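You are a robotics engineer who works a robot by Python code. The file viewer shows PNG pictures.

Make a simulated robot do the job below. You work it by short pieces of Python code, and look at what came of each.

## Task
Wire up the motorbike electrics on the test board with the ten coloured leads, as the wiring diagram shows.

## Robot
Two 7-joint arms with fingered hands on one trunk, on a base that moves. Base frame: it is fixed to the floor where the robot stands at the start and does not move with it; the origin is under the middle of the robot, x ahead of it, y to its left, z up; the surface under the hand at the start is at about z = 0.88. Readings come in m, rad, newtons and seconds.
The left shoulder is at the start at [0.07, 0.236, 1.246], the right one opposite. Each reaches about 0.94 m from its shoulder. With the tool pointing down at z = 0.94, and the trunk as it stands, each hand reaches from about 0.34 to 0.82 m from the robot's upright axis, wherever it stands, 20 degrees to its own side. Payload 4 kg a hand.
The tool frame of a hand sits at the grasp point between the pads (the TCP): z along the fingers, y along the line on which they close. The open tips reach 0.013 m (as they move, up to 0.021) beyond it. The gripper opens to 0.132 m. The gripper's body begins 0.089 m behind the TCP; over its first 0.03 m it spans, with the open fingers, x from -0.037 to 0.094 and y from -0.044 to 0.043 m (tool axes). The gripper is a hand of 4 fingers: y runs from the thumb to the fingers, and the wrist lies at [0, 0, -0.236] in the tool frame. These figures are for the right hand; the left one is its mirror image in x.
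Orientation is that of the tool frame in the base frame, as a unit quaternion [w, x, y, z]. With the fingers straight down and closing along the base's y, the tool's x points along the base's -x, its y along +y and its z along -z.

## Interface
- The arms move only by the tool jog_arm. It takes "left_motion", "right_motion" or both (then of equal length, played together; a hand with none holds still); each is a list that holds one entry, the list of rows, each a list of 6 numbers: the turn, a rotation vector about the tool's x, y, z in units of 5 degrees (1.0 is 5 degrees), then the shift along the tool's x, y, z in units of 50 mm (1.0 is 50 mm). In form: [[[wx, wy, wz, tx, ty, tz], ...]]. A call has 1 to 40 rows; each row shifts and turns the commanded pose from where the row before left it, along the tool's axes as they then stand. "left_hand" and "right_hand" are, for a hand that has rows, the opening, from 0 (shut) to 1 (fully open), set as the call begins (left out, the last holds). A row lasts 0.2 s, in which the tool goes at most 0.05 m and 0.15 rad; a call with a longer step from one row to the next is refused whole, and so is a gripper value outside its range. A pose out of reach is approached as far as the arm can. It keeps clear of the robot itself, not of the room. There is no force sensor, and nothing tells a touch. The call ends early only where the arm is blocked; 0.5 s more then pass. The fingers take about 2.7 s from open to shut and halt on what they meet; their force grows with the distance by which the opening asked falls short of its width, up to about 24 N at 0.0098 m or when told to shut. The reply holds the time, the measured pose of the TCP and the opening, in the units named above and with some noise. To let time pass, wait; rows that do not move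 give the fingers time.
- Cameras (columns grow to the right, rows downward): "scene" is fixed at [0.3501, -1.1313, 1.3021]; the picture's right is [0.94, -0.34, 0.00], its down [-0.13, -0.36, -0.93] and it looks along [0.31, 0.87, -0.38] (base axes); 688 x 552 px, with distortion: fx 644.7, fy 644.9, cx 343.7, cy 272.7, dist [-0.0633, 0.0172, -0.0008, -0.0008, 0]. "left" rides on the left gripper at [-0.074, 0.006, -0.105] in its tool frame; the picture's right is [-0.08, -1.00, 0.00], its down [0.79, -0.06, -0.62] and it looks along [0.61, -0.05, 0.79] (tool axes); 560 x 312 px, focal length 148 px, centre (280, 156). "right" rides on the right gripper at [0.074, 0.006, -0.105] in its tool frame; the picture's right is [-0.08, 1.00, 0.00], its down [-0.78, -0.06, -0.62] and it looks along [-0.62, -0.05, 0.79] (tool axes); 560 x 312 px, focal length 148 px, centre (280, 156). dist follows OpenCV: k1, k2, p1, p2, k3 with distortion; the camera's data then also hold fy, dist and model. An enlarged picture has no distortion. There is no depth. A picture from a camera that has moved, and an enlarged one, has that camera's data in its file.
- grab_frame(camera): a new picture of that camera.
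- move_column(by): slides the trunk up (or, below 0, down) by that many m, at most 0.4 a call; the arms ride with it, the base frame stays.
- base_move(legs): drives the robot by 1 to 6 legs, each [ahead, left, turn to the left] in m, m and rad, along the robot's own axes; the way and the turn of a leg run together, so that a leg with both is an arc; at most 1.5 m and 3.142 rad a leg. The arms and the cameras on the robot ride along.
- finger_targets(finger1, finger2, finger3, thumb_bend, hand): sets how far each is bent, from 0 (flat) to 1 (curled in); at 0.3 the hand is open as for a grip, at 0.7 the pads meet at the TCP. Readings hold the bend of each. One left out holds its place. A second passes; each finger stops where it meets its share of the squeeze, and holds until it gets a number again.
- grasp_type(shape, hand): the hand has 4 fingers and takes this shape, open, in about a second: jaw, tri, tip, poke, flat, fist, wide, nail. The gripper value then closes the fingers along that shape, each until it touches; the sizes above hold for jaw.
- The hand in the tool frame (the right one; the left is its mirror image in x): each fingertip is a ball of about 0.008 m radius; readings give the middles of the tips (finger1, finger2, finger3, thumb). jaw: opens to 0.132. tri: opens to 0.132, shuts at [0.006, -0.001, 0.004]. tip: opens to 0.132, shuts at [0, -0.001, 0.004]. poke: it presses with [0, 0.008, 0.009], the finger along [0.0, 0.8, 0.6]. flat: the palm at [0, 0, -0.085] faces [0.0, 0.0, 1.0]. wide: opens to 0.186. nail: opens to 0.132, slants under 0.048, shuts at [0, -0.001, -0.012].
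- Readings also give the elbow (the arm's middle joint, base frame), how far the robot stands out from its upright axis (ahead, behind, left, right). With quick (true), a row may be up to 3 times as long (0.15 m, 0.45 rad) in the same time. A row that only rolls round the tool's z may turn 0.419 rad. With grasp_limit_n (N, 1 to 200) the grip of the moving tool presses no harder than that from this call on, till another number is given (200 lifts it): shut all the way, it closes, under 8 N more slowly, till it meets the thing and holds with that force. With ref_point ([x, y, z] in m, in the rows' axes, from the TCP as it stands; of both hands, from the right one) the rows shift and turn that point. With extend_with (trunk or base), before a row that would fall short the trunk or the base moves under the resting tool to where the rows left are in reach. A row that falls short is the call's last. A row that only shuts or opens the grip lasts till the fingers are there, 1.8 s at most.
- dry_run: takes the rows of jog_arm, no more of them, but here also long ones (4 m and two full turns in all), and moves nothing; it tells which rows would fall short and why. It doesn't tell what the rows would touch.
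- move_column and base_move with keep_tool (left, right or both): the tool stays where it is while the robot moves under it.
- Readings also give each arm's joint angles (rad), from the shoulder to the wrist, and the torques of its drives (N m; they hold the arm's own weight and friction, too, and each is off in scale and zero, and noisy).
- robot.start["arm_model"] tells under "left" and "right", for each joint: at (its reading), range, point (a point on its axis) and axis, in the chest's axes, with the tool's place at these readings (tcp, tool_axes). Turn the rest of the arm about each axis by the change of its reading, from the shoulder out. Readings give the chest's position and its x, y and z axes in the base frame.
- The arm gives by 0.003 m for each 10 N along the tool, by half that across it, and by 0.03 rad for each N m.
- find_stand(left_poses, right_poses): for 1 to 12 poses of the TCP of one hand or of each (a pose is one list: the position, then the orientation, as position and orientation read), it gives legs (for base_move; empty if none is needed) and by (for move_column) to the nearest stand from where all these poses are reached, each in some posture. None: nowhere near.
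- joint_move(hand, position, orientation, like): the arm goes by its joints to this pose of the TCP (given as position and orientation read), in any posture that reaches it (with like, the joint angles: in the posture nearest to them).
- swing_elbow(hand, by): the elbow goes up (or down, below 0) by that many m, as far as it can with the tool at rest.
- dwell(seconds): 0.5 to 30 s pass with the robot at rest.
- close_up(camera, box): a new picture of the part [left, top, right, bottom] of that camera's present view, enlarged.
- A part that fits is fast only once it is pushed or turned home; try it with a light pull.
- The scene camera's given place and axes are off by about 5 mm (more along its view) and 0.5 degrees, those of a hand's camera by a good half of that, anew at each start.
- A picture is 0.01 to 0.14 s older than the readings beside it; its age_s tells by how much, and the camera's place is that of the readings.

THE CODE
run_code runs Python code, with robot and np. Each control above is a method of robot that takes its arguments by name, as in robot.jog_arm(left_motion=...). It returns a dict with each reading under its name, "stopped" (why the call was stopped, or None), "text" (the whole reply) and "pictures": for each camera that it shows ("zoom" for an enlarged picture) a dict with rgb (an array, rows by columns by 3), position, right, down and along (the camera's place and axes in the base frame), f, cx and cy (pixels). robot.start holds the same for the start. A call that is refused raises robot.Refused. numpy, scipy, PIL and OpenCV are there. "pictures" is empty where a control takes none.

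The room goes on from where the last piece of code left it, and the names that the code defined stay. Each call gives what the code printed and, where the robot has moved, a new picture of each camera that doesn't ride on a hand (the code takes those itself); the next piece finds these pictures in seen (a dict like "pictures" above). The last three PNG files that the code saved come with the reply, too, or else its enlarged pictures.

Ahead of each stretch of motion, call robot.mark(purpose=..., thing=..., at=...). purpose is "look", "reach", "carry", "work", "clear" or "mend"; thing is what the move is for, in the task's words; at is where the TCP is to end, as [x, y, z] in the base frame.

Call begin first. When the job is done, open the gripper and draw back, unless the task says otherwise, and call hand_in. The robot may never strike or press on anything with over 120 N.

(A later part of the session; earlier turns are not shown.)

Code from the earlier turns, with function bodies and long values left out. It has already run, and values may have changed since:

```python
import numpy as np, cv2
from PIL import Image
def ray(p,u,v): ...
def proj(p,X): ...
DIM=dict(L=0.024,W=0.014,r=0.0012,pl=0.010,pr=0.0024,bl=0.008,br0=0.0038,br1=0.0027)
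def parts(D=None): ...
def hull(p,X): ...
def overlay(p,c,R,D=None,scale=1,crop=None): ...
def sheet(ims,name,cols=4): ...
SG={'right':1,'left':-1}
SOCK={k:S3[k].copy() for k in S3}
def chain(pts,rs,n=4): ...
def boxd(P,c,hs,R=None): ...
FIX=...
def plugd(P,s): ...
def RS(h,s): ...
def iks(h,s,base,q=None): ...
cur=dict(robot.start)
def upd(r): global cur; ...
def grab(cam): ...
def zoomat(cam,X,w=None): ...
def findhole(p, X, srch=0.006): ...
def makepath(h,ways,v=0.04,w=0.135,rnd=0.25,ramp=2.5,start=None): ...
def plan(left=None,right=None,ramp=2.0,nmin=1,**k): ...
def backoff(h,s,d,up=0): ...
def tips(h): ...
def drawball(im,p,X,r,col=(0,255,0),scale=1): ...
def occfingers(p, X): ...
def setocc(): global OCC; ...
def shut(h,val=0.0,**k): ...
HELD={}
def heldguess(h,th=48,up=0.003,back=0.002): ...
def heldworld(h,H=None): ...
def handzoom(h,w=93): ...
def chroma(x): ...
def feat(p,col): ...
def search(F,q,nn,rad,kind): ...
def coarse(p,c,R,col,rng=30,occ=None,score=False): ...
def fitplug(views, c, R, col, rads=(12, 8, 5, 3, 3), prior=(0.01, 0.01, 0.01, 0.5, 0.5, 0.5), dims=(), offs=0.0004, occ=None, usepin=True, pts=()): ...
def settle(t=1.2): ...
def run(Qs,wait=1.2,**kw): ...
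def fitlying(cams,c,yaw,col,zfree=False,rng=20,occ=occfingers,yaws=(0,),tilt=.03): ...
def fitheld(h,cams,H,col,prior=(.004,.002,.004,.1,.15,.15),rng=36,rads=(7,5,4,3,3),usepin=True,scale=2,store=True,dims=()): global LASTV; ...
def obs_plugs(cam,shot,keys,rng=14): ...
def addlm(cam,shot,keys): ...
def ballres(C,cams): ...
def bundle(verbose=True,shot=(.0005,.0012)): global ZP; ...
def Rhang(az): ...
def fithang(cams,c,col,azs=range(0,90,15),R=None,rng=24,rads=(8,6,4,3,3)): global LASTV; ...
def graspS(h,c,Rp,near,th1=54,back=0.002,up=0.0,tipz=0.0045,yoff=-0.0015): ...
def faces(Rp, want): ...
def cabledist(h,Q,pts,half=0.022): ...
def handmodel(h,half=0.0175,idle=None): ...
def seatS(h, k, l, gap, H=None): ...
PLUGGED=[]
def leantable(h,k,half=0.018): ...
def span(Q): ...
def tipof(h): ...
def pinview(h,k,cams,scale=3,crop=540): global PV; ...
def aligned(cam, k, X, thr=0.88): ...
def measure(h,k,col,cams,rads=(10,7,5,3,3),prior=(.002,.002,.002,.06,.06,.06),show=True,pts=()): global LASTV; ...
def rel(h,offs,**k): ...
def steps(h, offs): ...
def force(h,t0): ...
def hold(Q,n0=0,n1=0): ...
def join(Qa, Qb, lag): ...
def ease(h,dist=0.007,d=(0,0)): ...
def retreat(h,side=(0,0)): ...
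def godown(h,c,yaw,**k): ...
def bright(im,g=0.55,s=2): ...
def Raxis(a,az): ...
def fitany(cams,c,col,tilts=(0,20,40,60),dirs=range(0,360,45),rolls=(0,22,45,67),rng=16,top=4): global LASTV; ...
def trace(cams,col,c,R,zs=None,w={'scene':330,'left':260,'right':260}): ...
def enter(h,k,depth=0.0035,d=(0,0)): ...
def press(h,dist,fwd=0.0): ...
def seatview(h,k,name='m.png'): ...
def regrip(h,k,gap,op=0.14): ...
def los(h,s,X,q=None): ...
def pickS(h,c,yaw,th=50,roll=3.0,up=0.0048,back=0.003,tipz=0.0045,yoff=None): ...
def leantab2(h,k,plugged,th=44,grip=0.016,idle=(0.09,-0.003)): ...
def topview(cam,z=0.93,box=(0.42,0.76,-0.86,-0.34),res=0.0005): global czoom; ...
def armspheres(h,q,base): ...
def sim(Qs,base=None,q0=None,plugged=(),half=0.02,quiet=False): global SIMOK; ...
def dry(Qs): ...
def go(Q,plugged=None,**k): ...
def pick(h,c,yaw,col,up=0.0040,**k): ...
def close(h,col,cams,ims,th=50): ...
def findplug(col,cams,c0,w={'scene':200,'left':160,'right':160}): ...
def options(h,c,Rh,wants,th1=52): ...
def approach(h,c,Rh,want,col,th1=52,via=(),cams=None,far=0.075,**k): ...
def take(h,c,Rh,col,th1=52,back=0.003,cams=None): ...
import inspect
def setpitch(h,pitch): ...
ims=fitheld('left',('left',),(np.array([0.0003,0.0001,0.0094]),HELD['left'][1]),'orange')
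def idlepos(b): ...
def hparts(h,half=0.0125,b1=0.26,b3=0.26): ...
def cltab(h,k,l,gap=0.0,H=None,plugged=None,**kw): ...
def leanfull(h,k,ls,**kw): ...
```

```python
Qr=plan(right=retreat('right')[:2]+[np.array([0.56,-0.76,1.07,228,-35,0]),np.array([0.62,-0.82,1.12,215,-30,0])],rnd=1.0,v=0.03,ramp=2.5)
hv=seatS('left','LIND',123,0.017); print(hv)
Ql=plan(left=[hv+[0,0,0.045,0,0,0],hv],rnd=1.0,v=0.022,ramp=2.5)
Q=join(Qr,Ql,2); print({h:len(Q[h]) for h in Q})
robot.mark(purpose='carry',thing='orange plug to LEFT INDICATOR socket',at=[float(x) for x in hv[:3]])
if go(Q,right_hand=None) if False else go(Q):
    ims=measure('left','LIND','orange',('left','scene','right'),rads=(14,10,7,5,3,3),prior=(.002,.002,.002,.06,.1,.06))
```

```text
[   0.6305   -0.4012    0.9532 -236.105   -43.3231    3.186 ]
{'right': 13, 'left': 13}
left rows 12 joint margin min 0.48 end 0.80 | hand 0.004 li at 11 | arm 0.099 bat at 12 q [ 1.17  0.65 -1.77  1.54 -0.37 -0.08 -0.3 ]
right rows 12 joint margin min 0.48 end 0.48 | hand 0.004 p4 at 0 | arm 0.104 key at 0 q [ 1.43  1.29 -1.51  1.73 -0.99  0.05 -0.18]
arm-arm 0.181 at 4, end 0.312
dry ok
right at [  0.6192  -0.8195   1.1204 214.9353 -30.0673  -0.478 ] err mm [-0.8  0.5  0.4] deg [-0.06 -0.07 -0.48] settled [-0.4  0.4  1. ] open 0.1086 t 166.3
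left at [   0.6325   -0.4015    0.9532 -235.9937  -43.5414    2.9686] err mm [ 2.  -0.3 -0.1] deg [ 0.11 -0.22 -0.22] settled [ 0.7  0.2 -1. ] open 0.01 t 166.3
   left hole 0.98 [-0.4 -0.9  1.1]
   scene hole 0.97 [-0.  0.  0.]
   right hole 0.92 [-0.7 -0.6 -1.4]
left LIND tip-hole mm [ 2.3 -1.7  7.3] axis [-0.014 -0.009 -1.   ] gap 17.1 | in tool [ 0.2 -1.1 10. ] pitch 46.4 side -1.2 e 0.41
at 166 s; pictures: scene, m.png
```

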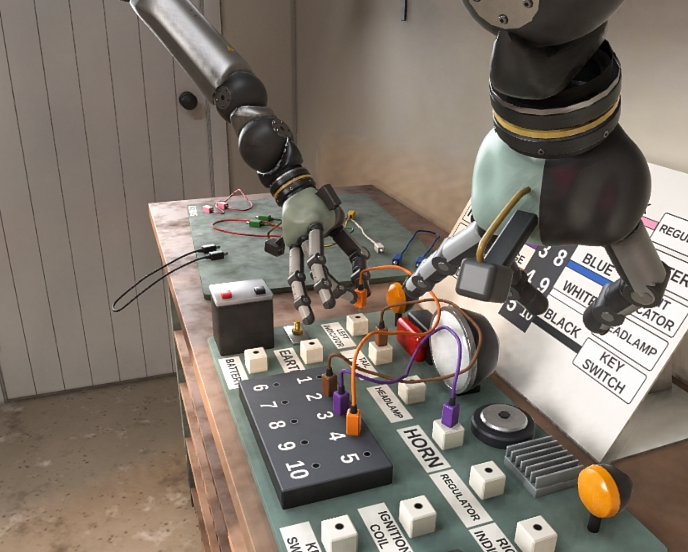

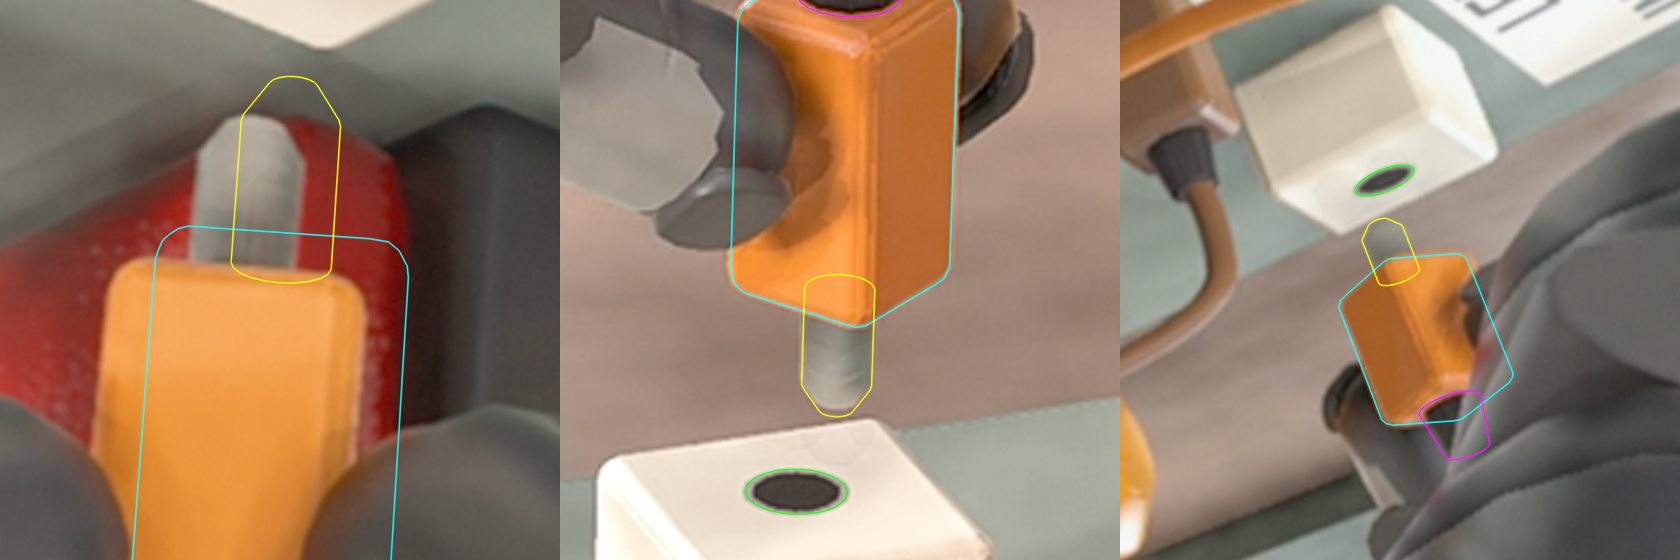

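```python
p=LASTV[0]; c1,R1=heldworld('left'); im=overlay(p,c1,R1,scale=3)
ring=SOCK['LIND']+np.array([[0.0038*np.cos(a),0.0038*np.sin(a),0] for a in np.linspace(0,6.283,30)])
cv2.polylines(im,[np.round(((proj(p,ring)+.5)*3-.5)*16).astype(np.int32)],True,(0,255,0),1,cv2.LINE_AA,4)
Image.fromarray(im).save('m.png'); grab('left')
```

```text
at 166 s; pictures: m.png
```

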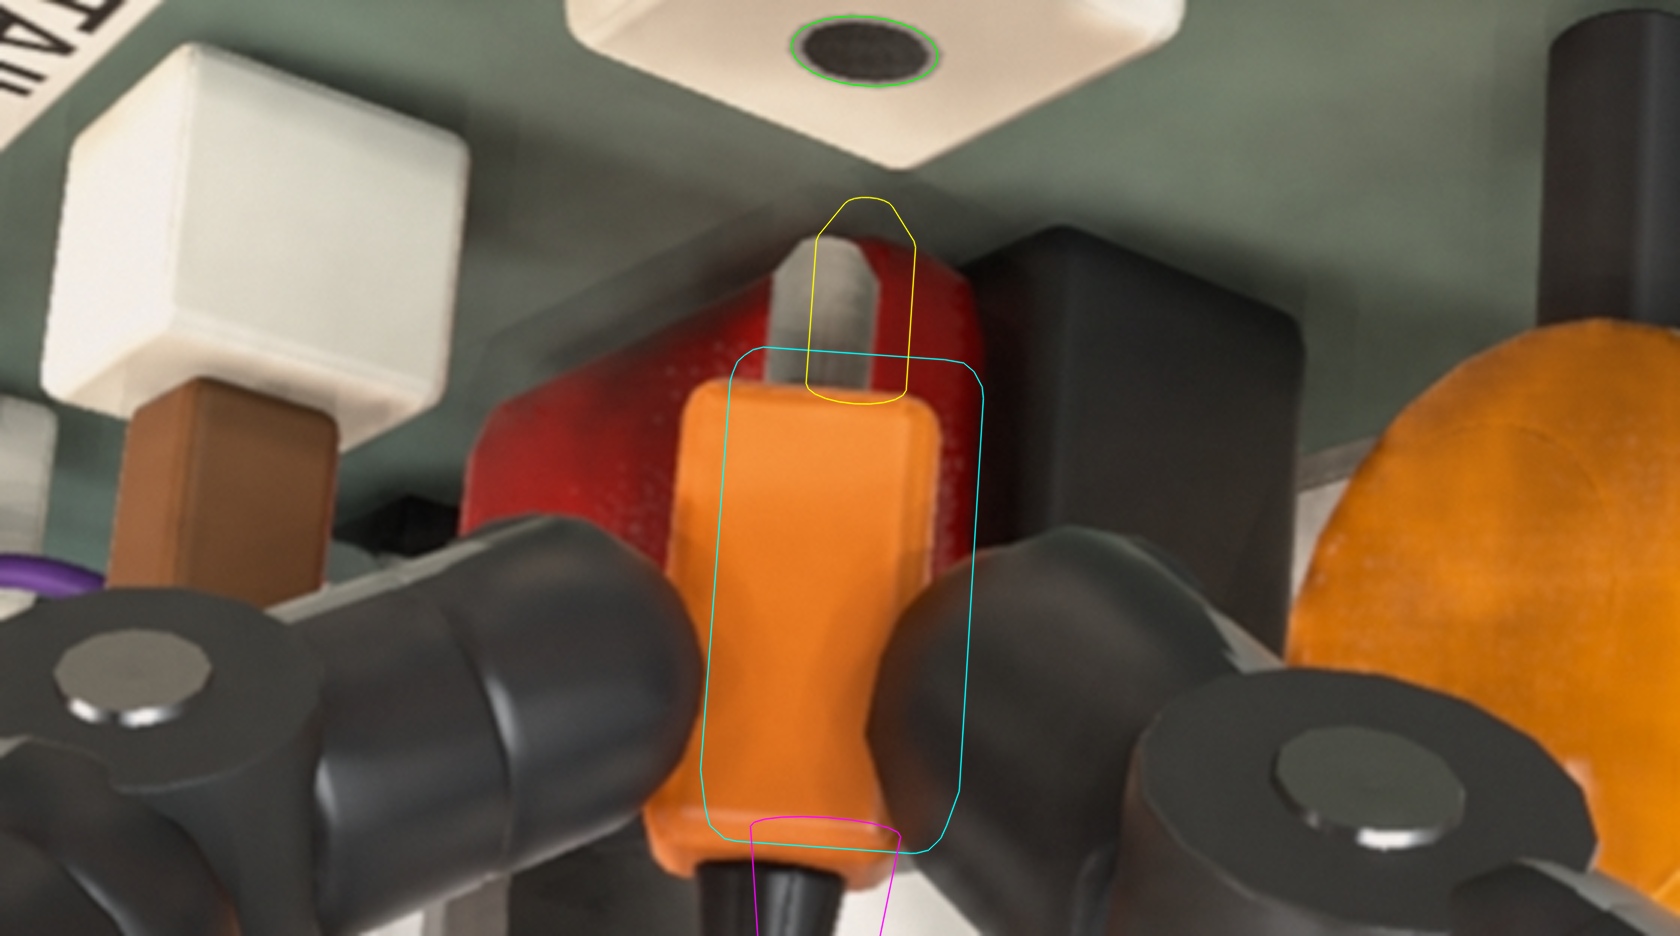

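```python
def shiftpts(vi,h,sh):  # sh: list of (x along plug, pixel shift at scale 3)
    c,R=heldworld(h); return [(vi,(x,0,0),proj(LASTV[vi],c+R[:,0]*x)[0]+np.array(d)/3) for x,d in sh]
pts=shiftpts(0,'left',[(0.0215,(-40,38)),(0.012,(-44,33)),(-0.011,(-52,35))])
ims=measure('left','LIND','orange',('left','scene','right'),rads=(8,5,3,3),prior=(.004,.004,.004,.06,.1,.06),pts=pts*3)
```

```text
left hole 0.98 [-0.4 -0.9  1.1]
   scene hole 0.97 [-0.  0.  0.]
   right hole 0.92 [-0.7 -0.6 -1.4]
left LIND tip-hole mm [ 1.3 -4.5  9.3] axis [-0.011  0.015 -1.   ] gap 19.1 | in tool [ 3.1  1.5 10.1] pitch 45.4 side -2.1 e 0.58
at 166 s; pictures: m.png
```

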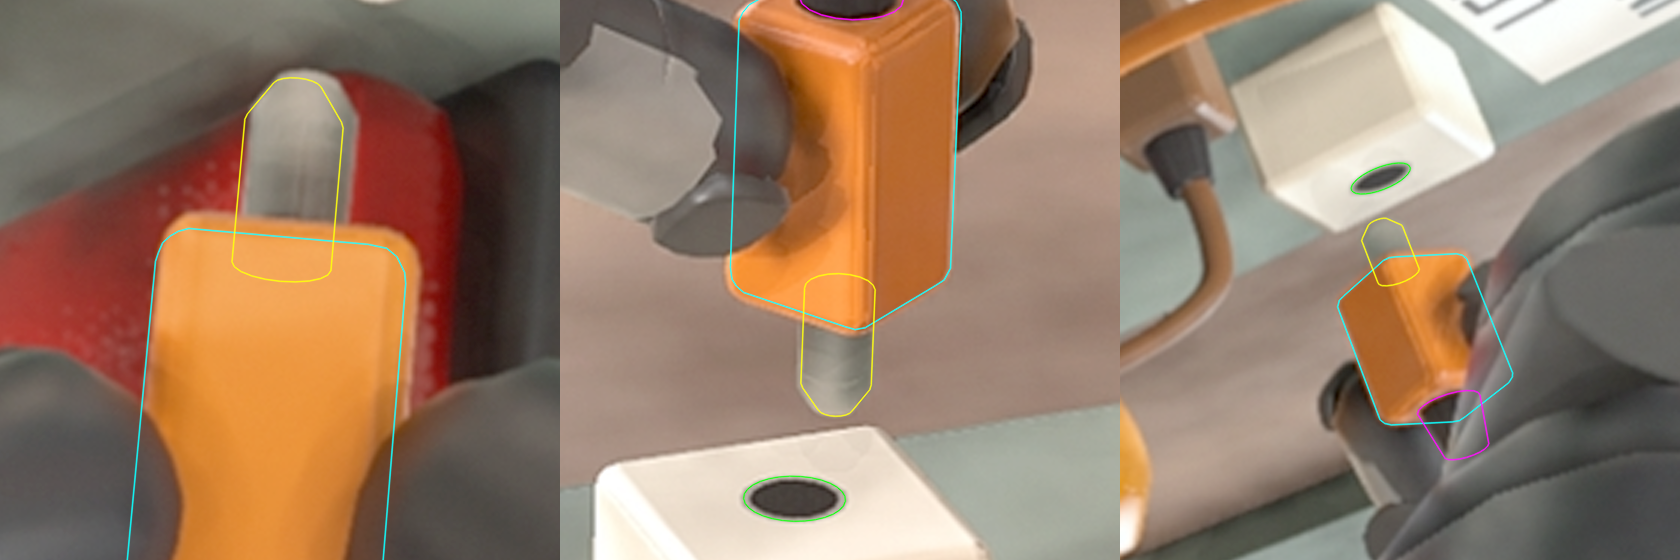

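```python
ims=measure('left','LIND','orange',('left','scene','right'),rads=(7,5,4,3,3),prior=(.003,.003,.003,.06,.1,.06))
```

```text
scene hole 0.96 [-0.  0.  0.]
   right hole 0.92 [-0.7 -0.6 -1.4]
left LIND tip-hole mm [ 1.8 -2.7  8.1] axis [ 0.     0.029 -1.   ] gap 17.9 | in tool [ 1.5  0.5 10.2] pitch 45.0 side -3.0 e 0.43
at 166 s; pictures: m.png
```

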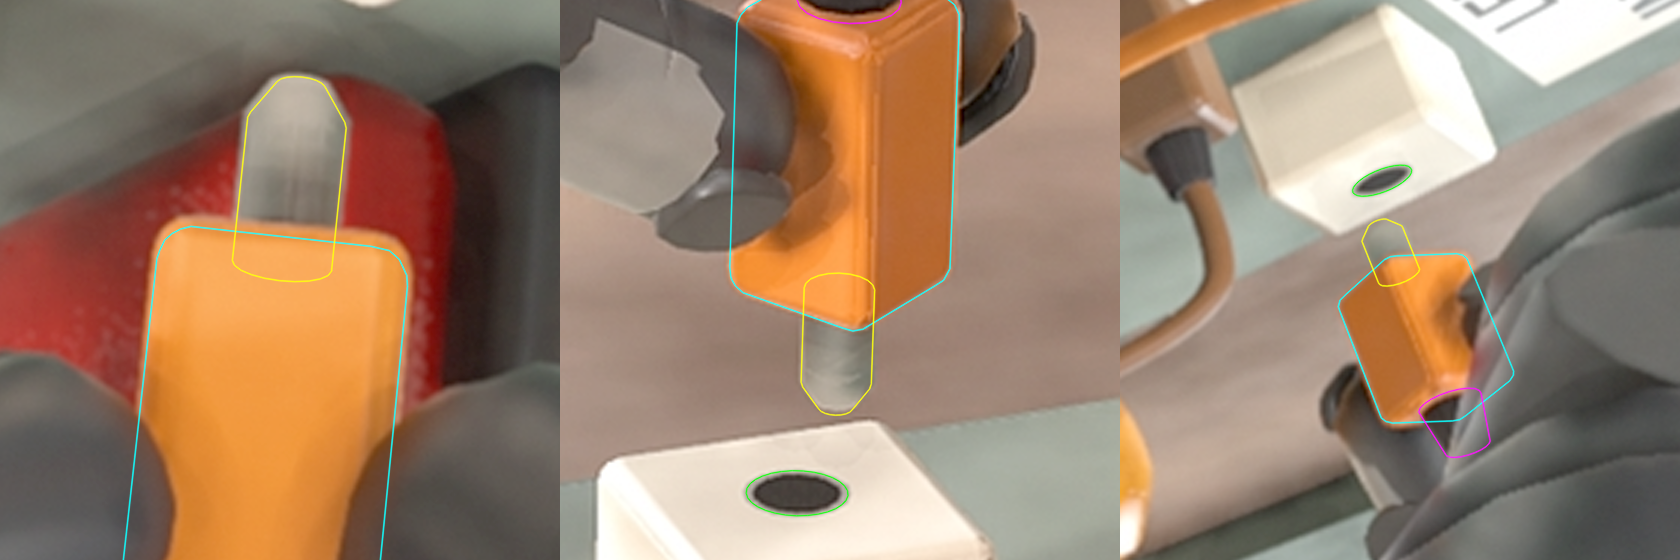

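```python
def aligned(cam,k,X,thr=0.88):
    p=zoomat(cam,X); q=proj(p,SOCK[k])[0]; H,W=p['rgb'].shape[:2]; ph=p
    if not(40<q[0]<W-40 and 30<q[1]<H-30): ph=zoomat(cam,SOCK[k])
    uv,s,Y=findhole(ph,SOCK[k],0.0025)
    if s>thr:
        o,d=ray(ph,*uv); v=SOCK[k]-o; sh=v-d*(v@d); p['position']=p['position']+sh; print('  ',cam,'hole %.2f'%s,(sh*1000).round(1))
    else: print('  ',cam,'no hole %.2f'%s)
    return p
ims=measure('left','LIND','orange',('left','scene','right'),rads=(14,10,7,5,4,3,3),prior=(.004,.004,.004,.06,.1,.06))
```

```text
left hole 0.98 [-0.4 -0.9  1.1]
   scene hole 0.96 [-0.1  0.1  0.1]
   right hole 0.92 [-0.7 -0.6 -1.4]
left LIND tip-hole mm [ 1.5 -3.7  8.8] axis [ 0.     0.038 -0.999] gap 18.6 | in tool [ 2.6  1.4 10.2] pitch 44.6 side -3.3 e 0.46
at 166 s; pictures: m.png
```

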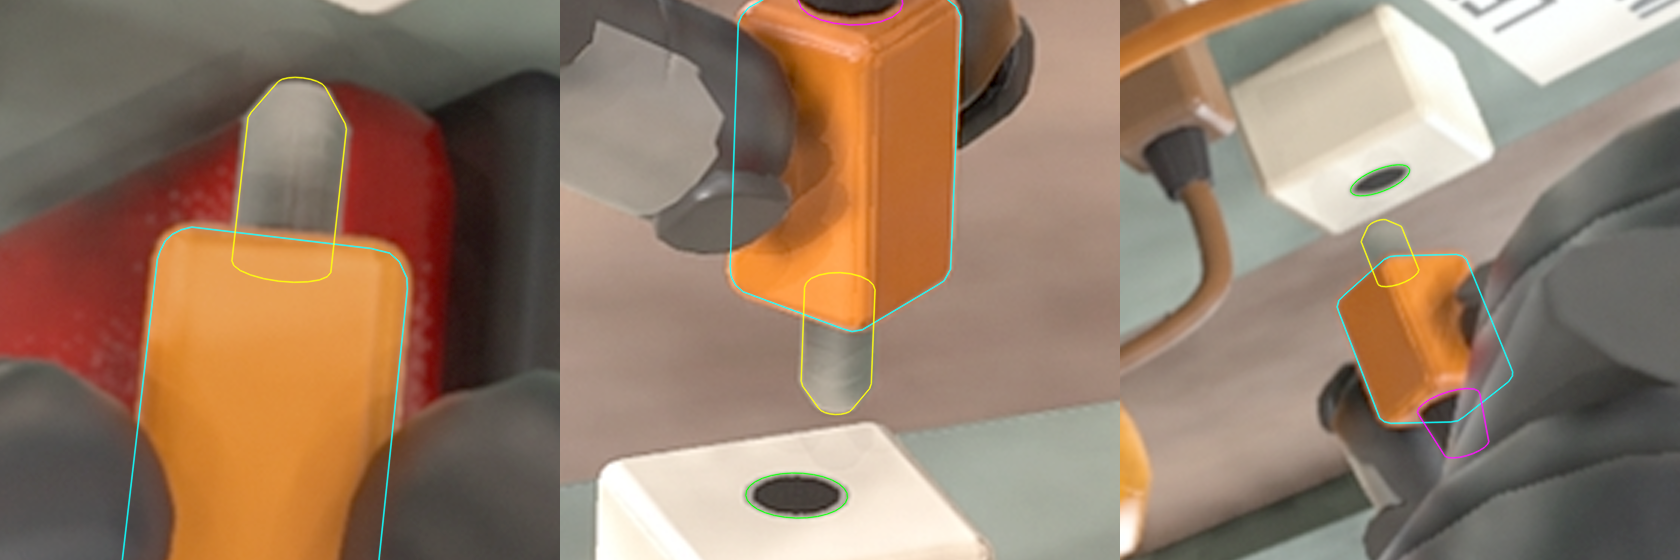

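```python
leanfull('left','LIND',[123])
enter('left','LIND',depth=0.003)
ims=measure('left','LIND','orange',('left','scene','right'),rads=(10,7,5,3,3),prior=(.003,.003,.003,.06,.06,.06))
```

```text
left LIND 123 f2 7sLIND th 5sLIND f1 10sEARTH f3 29sEARTH body 48bat
left at [   0.6318   -0.3979    0.9415 -234.7341  -45.4941    4.7902] err mm [ 0.8 -1.2  0.5] deg [ 0.02 -0.18  0.08] settled [ 1.3 -0.7 -0.8] open 0.0091 t 167.3
force [-1.6  0.2 -1.4]
   left no hole 0.80
   scene no hole 0.57
   right no hole 0.76
left LIND tip-hole mm [ 0.4  0.8 -2.4] axis [ 0.053 -0.016 -0.998] gap 7.4 | in tool [0.6 1.5 8.2] pitch 46.8 side -5.5 e 0.53
at 168 s; pictures: scene, m.png
```

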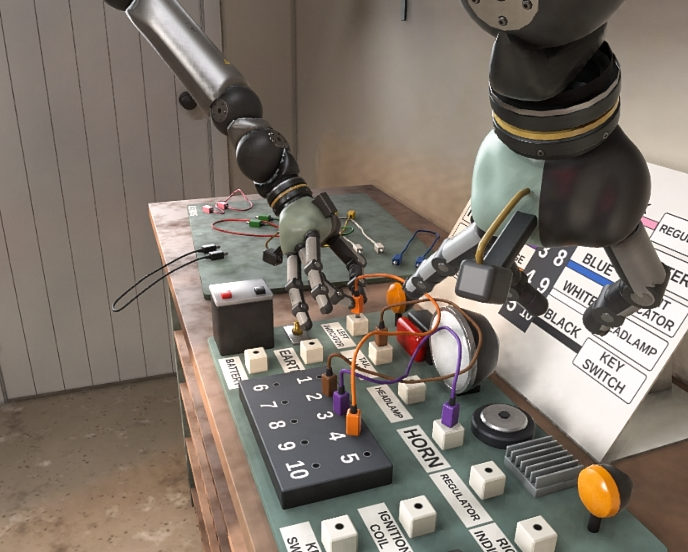

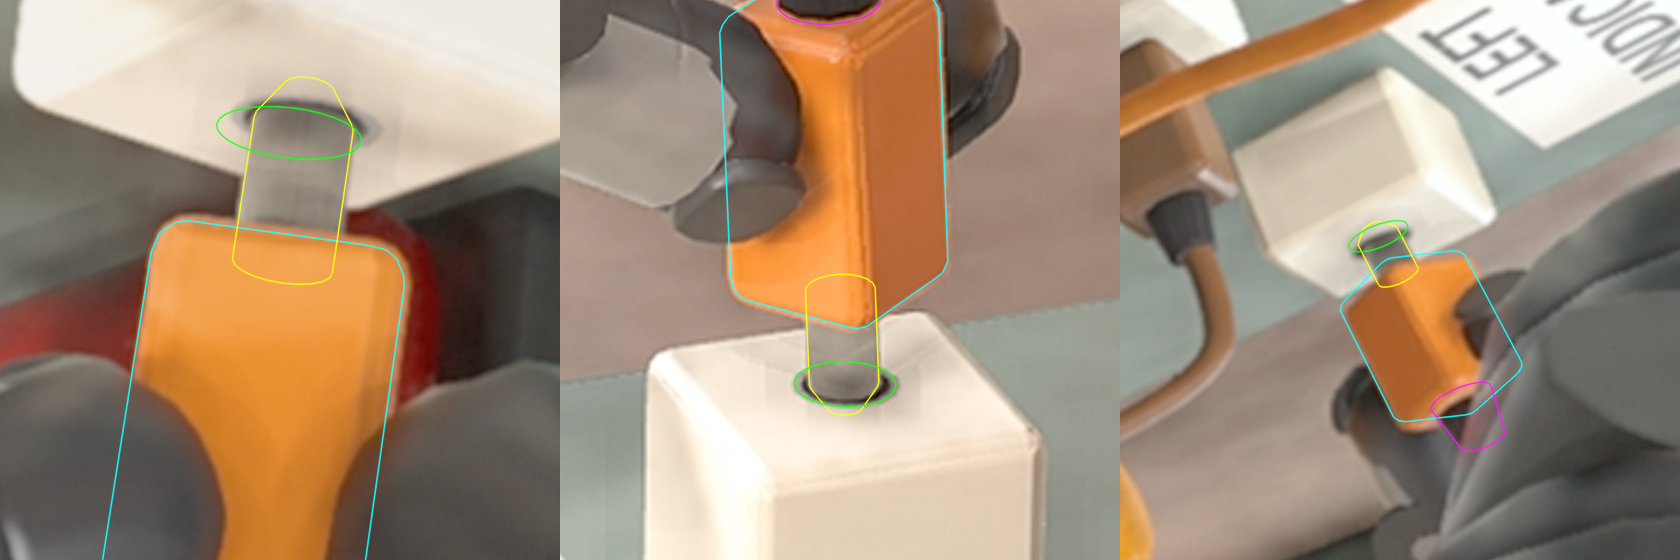

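```python
press('left',0.0128,0.0014); seatview('left','LIND')
```

```text
left at [   0.6329   -0.3972    0.9327 -234.6686  -45.799     4.7594] err mm [0.3 1.9 4. ] deg [ 0.07 -0.3  -0.03] settled [ 1.7  0.4 -0.9] open 0.0096 t 171.2
force [-0.9 -0.3 -9.2] dz -8.8
at 171 s; pictures: scene, m.png
```

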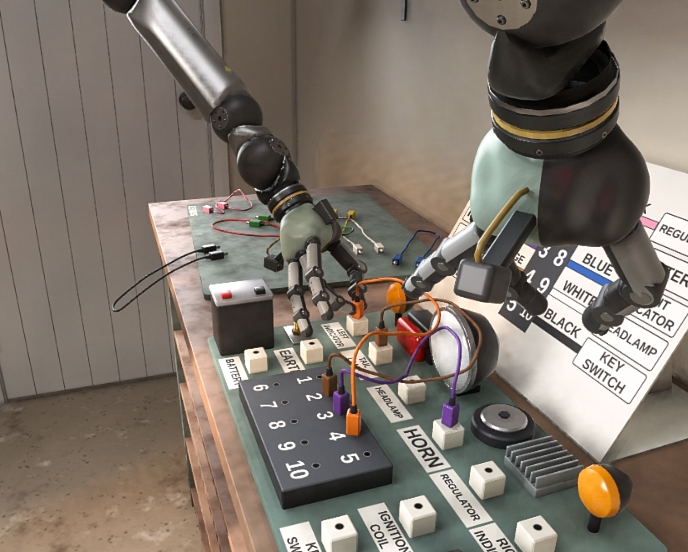

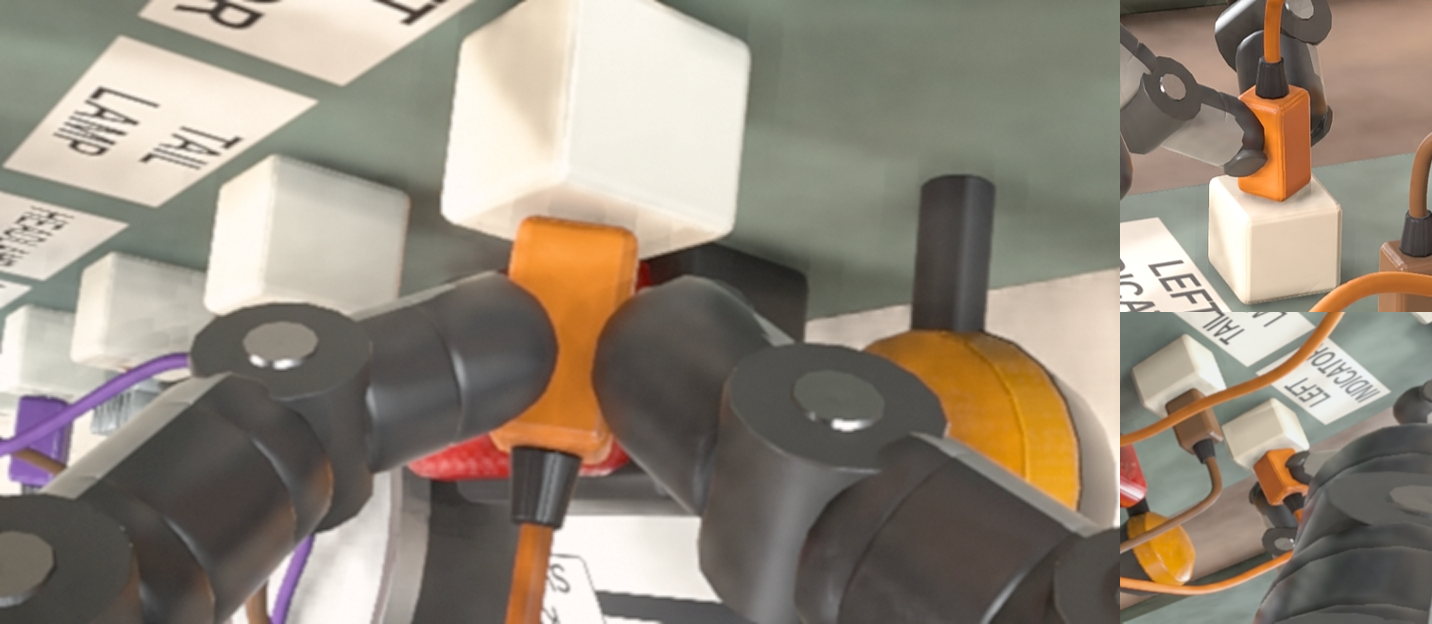

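```python
def gapfit(k,col,cams=('scene',),yaw=None,name='m.png',show=True):
    setocc(); c=SOCK[k]+[0,0,DIM['L']/2+0.0005]; V=[zoomat(cam,c) for cam in cams]; res=[]
    for y in (range(0,90,15) if yaw is None else (yaw,)):
        res.append(fitplug(V,c,Rhang(y),col,rads=(6,4,3,3),prior=(.0002,.0002,.004,.3,.02,.02),occ=occfingers,offs=0.001,usepin=False))
    c1,R1,D,O,e=min(res,key=lambda t:t[4]); print(k,col,'gap %.1f'%((c1[2]-DIM['L']/2-SOCK[k][2])*1000),'xy',((c1-SOCK[k])[:2]*1000).round(1),'axis',R1[:,0].round(3),'e %.2f'%e,np.round(np.array(O[1:])*1000,1).tolist())
    ims=[overlay(p,c1+o,R1,scale=3,crop=560) for p,o in zip(V,O)]
    if show: sheet(ims,name,len(ims))
    return ims
ims=gapfit('LIND','orange',show=False)+gapfit('4','orange',show=False)+gapfit('HORN','purple',show=False); sheet(ims,'m.png',3)
```

```text
LIND orange gap 0.5 xy [-0.9 -0.9] axis [ 0.02  -0.009 -1.   ] e 0.61 []
4 orange gap 0.5 xy [1.  0.3] axis [ 0.022 -0.008 -1.   ] e 0.48 []
HORN purple gap 0.5 xy [0.8 1.5] axis [-0.02   0.011 -1.   ] e 0.49 []
at 171 s; pictures: m.png
```

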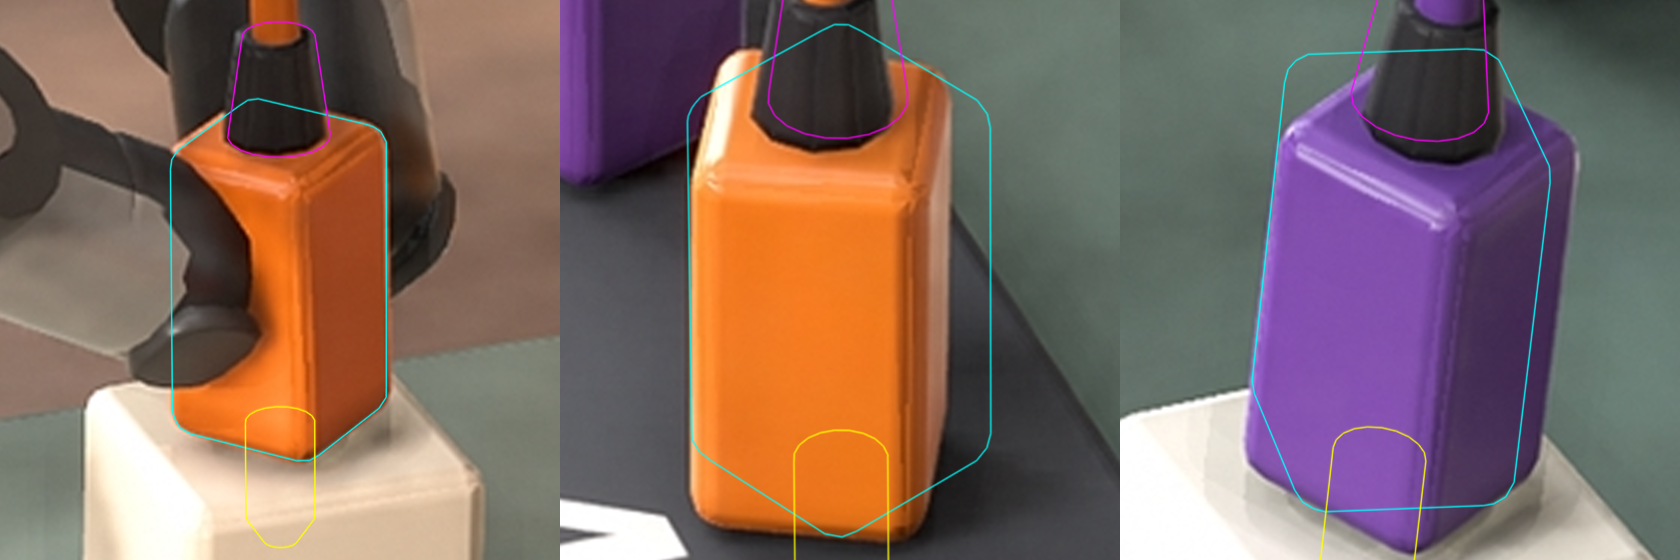

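```python
def gapfit(k,col,cams=('scene',),yaw=None,name='m.png',show=True):
    setocc(); c=SOCK[k]+[0,0,DIM['L']/2+0.0005]; V=[zoomat(cam,c) for cam in cams]; body=parts()[0]; p=V[0]
    F=cv2.GaussianBlur(feat(p,col)[...,0],(0,0),1.5); gx,gy=cv2.Sobel(F,cv2.CV_32F,1,0,ksize=3)/8,cv2.Sobel(F,cv2.CV_32F,0,1,ksize=3)/8; best=(-9,)
    for y in (range(0,90,5) if yaw is None else (yaw,)):
      for dz in np.arange(-0.001,0.0051,0.0005):
        uv,_=hull(p,body@Rhang(y).T+c+[0,0,dz]); seg=np.roll(uv,-1,0)-uv; L=np.linalg.norm(seg,axis=1); cum=np.r_[0,np.cumsum(L)]; s=np.linspace(0,cum[-1],80,endpoint=False)
        i=np.searchsorted(cum,s,'right')-1; q=uv[i]+seg[i]*((s-cum[i])/L[i])[:,None]; n=np.c_[seg[i,1],-seg[i,0]]/L[i,None]; n*=np.sign(((q-uv.mean(0))*n).sum(1))[:,None]
        for du in (-3,-1.5,0,1.5,3):
            uu=np.clip(np.round(q[:,0]+du).astype(int),0,gx.shape[1]-1); vv=np.clip(np.round(q[:,1]).astype(int),0,gx.shape[0]-1)
            sc_=np.clip(-(gx[vv,uu]*n[:,0]+gy[vv,uu]*n[:,1]),-0.01,0.06).mean()
            if sc_>best[0]: best=(sc_,y,dz)
    c1,R1,D,O,e=fitplug(V,c+[0,0,best[2]],Rhang(best[1]),col,rads=(4,3,3),prior=(.004,.0002,.0002,.1,.02,.02),occ=occfingers,offs=0.001,usepin=False)
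    print(k,col,'gap %.1f'%((c1[2]-DIM['L']/2-SOCK[k][2])*1000),'xy',((c1-SOCK[k])[:2]*1000).round(1),'axis',R1[:,0].round(3),'e %.2f'%e,np.round(np.array(O[1:])*1000,1).tolist())
    ims=[overlay(p,c1+o,R1,scale=3,crop=560) for p,o in zip(V,O)]
    if show: sheet(ims,name,len(ims))
    return ims
ims=gapfit('LIND','orange',show=False)+gapfit('4','orange',show=False)+gapfit('HORN','purple',show=False); sheet(ims,'m.png',3)
```

```text
LIND orange gap -0.0 xy [-0.2  0.1] axis [ 0.013 -0.008 -1.   ] e 0.75 []
4 orange gap -0.4 xy [-0.1  0. ] axis [ 0.025 -0.015 -1.   ] e 0.62 []
HORN purple gap 0.3 xy [ 0.4 -0.3] axis [-0.022  0.007 -1.   ] e 0.63 []
at 171 s; pictures: m.png
```

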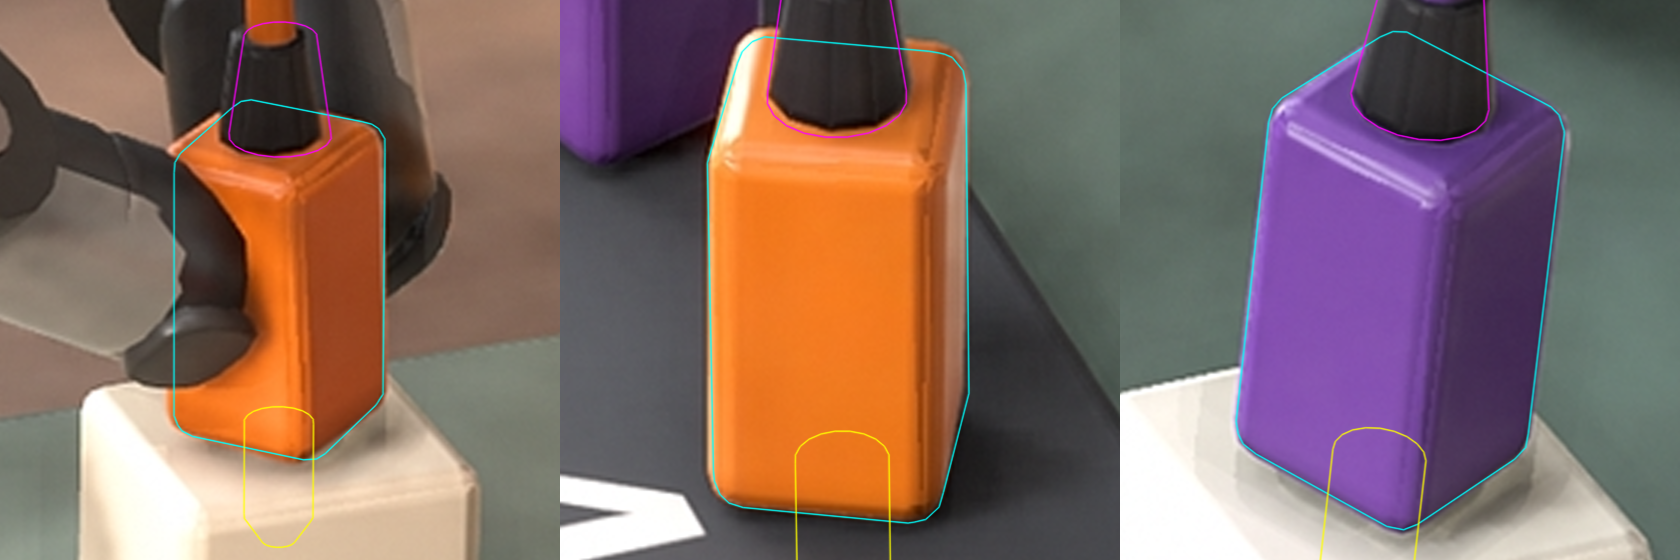

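```python
ease('left',0.0058); gapfit('LIND','orange');
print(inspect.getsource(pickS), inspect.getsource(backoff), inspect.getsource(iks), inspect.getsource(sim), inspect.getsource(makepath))
```

```text
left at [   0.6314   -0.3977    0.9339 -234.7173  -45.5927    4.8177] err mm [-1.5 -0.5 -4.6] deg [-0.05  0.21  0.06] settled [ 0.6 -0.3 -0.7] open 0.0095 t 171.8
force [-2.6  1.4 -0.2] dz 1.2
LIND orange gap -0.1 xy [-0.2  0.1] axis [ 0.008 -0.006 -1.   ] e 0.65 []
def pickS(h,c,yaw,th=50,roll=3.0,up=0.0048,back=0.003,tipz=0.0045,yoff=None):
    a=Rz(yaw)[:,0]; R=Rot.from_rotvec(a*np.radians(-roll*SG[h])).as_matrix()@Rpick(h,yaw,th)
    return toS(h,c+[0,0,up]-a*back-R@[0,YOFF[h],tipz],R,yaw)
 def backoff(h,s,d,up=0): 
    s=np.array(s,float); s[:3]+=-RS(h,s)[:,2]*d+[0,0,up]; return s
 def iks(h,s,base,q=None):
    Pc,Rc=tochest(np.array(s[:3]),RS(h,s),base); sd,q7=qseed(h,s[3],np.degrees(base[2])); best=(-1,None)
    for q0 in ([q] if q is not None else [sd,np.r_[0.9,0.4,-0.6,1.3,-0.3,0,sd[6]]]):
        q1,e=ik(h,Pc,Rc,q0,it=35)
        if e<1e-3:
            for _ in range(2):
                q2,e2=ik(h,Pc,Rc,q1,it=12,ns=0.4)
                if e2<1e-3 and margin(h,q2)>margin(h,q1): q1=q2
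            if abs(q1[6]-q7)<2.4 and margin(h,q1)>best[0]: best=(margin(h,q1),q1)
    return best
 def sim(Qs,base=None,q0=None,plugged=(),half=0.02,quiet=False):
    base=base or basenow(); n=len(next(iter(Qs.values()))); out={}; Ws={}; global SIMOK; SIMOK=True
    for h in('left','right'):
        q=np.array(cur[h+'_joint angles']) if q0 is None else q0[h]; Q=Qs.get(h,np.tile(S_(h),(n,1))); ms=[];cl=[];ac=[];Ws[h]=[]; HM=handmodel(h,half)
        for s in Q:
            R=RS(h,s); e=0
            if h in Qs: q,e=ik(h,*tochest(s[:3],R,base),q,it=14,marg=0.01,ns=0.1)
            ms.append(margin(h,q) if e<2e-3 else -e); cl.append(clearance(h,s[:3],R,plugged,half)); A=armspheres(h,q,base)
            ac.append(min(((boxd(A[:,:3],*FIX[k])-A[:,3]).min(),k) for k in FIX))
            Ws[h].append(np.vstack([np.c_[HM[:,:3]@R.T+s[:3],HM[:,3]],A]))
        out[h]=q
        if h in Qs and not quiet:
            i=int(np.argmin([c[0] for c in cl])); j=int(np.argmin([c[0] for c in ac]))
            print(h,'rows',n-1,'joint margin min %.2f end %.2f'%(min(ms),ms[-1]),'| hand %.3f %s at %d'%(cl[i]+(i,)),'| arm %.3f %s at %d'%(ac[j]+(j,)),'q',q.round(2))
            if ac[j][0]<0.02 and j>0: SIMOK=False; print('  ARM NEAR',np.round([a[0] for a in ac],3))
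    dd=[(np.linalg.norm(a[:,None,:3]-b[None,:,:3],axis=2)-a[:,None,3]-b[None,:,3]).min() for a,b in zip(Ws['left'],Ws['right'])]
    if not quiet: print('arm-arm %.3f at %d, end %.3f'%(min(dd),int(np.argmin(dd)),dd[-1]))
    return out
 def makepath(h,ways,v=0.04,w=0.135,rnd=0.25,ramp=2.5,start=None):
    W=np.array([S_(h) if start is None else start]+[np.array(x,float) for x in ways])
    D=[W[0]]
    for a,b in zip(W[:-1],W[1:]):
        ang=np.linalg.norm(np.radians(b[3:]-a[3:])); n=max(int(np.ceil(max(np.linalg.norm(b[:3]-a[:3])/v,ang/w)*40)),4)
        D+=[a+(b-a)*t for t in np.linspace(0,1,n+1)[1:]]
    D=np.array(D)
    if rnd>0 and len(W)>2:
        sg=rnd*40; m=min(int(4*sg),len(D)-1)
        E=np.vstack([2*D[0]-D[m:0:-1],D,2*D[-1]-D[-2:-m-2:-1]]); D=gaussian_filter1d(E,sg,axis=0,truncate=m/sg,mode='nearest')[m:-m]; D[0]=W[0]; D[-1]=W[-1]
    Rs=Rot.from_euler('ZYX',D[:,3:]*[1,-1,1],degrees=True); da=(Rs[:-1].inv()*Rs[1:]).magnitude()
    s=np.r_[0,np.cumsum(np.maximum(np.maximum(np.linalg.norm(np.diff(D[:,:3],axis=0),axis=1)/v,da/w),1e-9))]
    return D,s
at 172 s; pictures: scene, m.png
```

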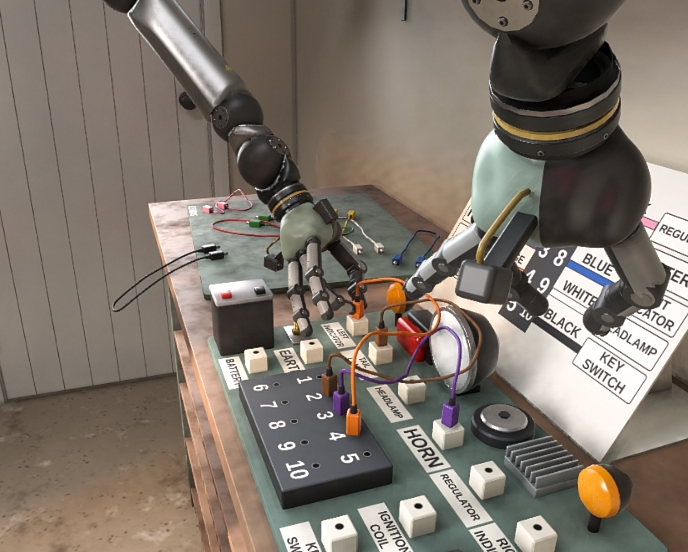

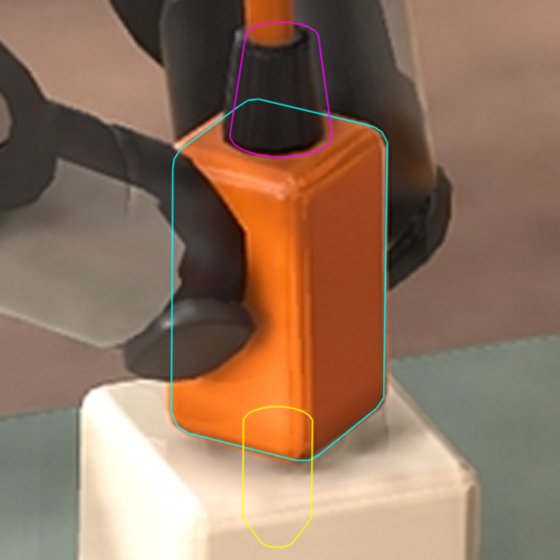

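```python
ease('left',0.0018)
robot.mark(purpose='clear',thing='orange plug in LEFT INDICATOR socket',at=[0.58,-0.33,1.08])
r=upd(robot.finger_targets(finger2=0.64,thumb_bend=0.64,hand='left')); PLUGGED.append('LIND'); gapfit('LIND','orange')
def Hnom(h,pitch=48,z=0.0088):
    a=np.array([SG[h]*np.cos(np.radians(pitch)),0,np.sin(np.radians(pitch))]); R0=HELD[h][1]
    y=np.array([0,np.sign(R0[1,1]),0.]); return (np.array([0,0,z]),np.c_[a,y,np.cross(a,y)])
print(HELD['left'][1].round(2),HELD['right'][1].round(2))
def ltab(h,k,plugged,ls=range(70,261,10),b1=0.03,b3=0.26,half=0.017):
    out=[]
    for l in ls:
        t=cltab(h,k,l,0.0,Hnom(h),plugged,b1=b1,b3=b3,half=half)
        m=min(((d+(0.004 if nm in('f2','th') and f in('jb','s'+k) else 0),nm,f) for nm,(d,f) in t.items()))
        out.append('%d:%d%s'%(l,round(m[0]*1000),'' if m[0]>0.004 else '(%s %s)'%m[1:]) if m[0]>-0.004 else '')
    print(h[0],k,' '.join(o for o in out if o))
P_=list(PLUGGED)
for a,b in(('5','COIL'),('9','HEAD'),('7','BAT'),('1','EARTH'),('8','RIND'),('6','REG'),('10','KEY')):
    for k in(a,b):
        for h in('left','right'): ltab(h,k,P_+[a,b])
    P_+=[a,b]; print()
```

```text
left at [   0.6312   -0.3973    0.9338 -234.623   -45.4783    4.8804] err mm [-0.2  0.4 -2. ] deg [0.09 0.11 0.06] settled [ 1.8  0.1 -1.9] open 0.0086 t 172.7
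force [-2.8 -0.2  1.9] dz -0.2
LIND orange gap -0.1 xy [-0.1  0. ] axis [ 0.011 -0.006 -1.   ] e 0.56 []
[[-0.68 -0.02 -0.73]
 [-0.1   0.99  0.06]
 [ 0.73  0.11 -0.68]] [[ 0.66  0.05  0.75]
 [-0.01 -1.    0.08]
 [ 0.75 -0.06 -0.66]]
l 5 70:3(f1 jb) 80:4 90:9 100:10 110:10 120:5 130:-1(th p4) 190:-4(f3 pCOIL) 200:2(th p4) 210:5 220:2(f1 pCOIL) 230:2(f1 pCOIL) 240:6 250:3(f1 sREG) 260:3(f1 sREG)
r 5 70:11 80:11 90:11 100:10 110:10 120:10 130:6 140:3(f1 jb) 150:3(f1 jb) 160:2(f3 p3) 230:0(f2 p4) 240:6 250:3(f3 pHORN) 260:8
l COIL 70:3(f1 jb) 80:6 90:2(body p3) 100:2(body p3) 110:6 120:5 130:0(f1 key) 180:2(f1 key) 190:7 200:8 210:9 220:5 230:5 240:7 250:3(f1 sRIND) 260:4(f1 sRIND)
r COIL 90:-3(f1 key) 100:8 110:12 120:11 130:9 140:3(f1 jb) 150:0(f3 p5) 170:-2(f3 p5) 180:3(f1 p4) 200:-1(f1 p4) 210:2(f1 p5) 220:8 230:6 240:3(f1 pHORN) 250:7 260:3(body p3)

l 9 90:-2(th p3) 100:0(th p3) 110:3(th p3) 120:6 130:10 140:10 150:10 160:10 170:10 180:9 190:3(f1 sKEY) 200:3(f1 sKEY) 210:10 220:4 230:1(f3 p5) 240:3(f3 p5) 250:6 260:3(f2 p5)
r 9 90:-2(th p5) 100:0(th p5) 110:3(th p5) 120:6 130:10 140:10 150:10 160:10 170:6 180:3(f1 jb) 190:3(f1 jb) 200:0(f3 p2) 210:0(f3 p2) 220:3(f1 jb) 230:0(f1 p2) 260:0(f1 p2)
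l HEAD 150:-2(f1 p4) 160:2(f3 pHORN) 180:1(f3 pHORN) 190:6 200:-1(f1 pHORN) 210:-3(f1 pHORN)
r HEAD 140:1(f1 p2) 150:4(body p4) 160:4 170:-1(f3 pTAIL) 180:4 190:3(f1 pTAIL)

l 7 90:-1(th p2) 100:1(body bat) 110:7 120:10 130:10 140:10 150:10 160:2(f3 p9) 190:3(f1 jb) 200:0(f3 p4) 210:0(f3 p4) 220:-3(f1 p5) 230:0(f1 p4) 260:0(f1 p4)
r 7 90:-2(th p3) 100:0(th p3) 110:3(th p3) 120:6 130:10 140:10 150:10 160:10 170:10 180:9 210:1(f1 pBAT) 220:8 230:10 240:10 250:3(body bat) 260:-1(body bat)
l BAT 210:-2(f1 p7) 220:3(f1 jb) 230:3(f1 jb) 240:3(f1 jb) 250:10 260:8
r BAT 70:-1(body p2) 80:5 90:4 100:12 110:11 120:11 130:6

l 1 80:-1(f1 pBAT) 140:3(f1 jb) 150:3(f1 jb) 160:1(f2 p7) 230:0(f2 p2) 240:3(body p9) 250:2(body p9)
r 1 70:3(f1 jb) 80:3(body p5) 90:1(f2 p7) 100:3(f2 p7) 110:3(body p9) 120:2(body p9) 130:-1(th p2) 190:-3(f3 pEARTH) 200:-2(th p7) 210:1(th p7) 220:2(f1 pEARTH)
l EARTH 200:-2(f1 p2) 210:2(f1 p1) 220:7 230:-1(body p7) 250:2(f3 pTAIL) 260:3(body p3)
r EARTH 70:2(f3 pBAT) 90:-4(f3 pBAT) 100:2(body p3) 110:-4(f3 bat) 240:4(body bat) 250:-3(f1 pLIND)

l 8 90:-2(th p2) 100:0(th p2) 110:3(th p2) 120:5 130:-1(th p7) 230:0(f2 p9) 260:0(f1 p5)
r 8 90:-2(th p4) 100:0(th p4) 110:3(th p4) 120:5 130:-1(th p9) 230:0(f2 p7) 260:0(f1 p1)
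l RIND 130:-2(f1 coil) 140:7 150:11 160:12 170:12 180:12 190:12 200:11 210:11 220:10 230:6
r RIND 120:1(th ri) 130:4(f1 sCOIL) 170:0(f1 pCOIL) 180:8 190:12 200:11 210:1(f1 reg) 220:-2(f1 reg) 230:-2(f1 reg) 240:-2(f1 reg)

l 6 120:7 130:10 140:10 150:10 160:2(f3 p8) 230:0(f2 p7) 260:0(f1 p3)
r 6 90:-2(th p2) 100:0(th p2) 110:3(th p2) 120:5 130:-1(th p7) 190:-3(th p7) 200:2(th p7) 210:3(f1 pBAT) 220:4
l REG 110:5 120:4 130:-1(body p4) 140:-1(body p4) 190:2(f3 ri)
r REG 80:3(f3 pCOIL) 90:2(th ri) 100:-2(th ri) 110:-2(th ri) 120:2(f1 pCOIL) 130:-1(f1 p5) 160:1(f3 pHORN) 190:5 200:8 210:4 220:-1(body p4) 230:-1(body p4) 240:7 250:7 260:6

l 10 90:-2(th p4) 100:0(th p4) 110:3(th p4) 120:5 130:-1(th p9) 190:-3(th p9) 200:2(th p9) 210:3(f1 pKEY) 220:4 260:-2(f1 pCOIL)
r 10 90:-1(th p5) 100:5 110:10 120:10 130:10 140:10 150:10 160:2(f3 p8) 230:0(f2 p9) 260:0(f1 p3)
l KEY 70:-1(body p4) 80:2(body p8) 90:2(body p8) 100:12 110:12 120:11 130:11 140:11 150:7 160:5 170:5 180:3(f2 key) 190:1(f2 key) 200:1(f2 key) 210:1(f2 key) 220:2(f2 key)
r KEY 70:11 80:12 90:12 100:12 110:12 120:5 130:2(th key) 140:0(th key) 150:-1(th key) 160:-2(th key) 190:2(th key) 210:-2(f1 p9) 220:3(f1 jb)
at 174 s; pictures: scene, m.png
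```

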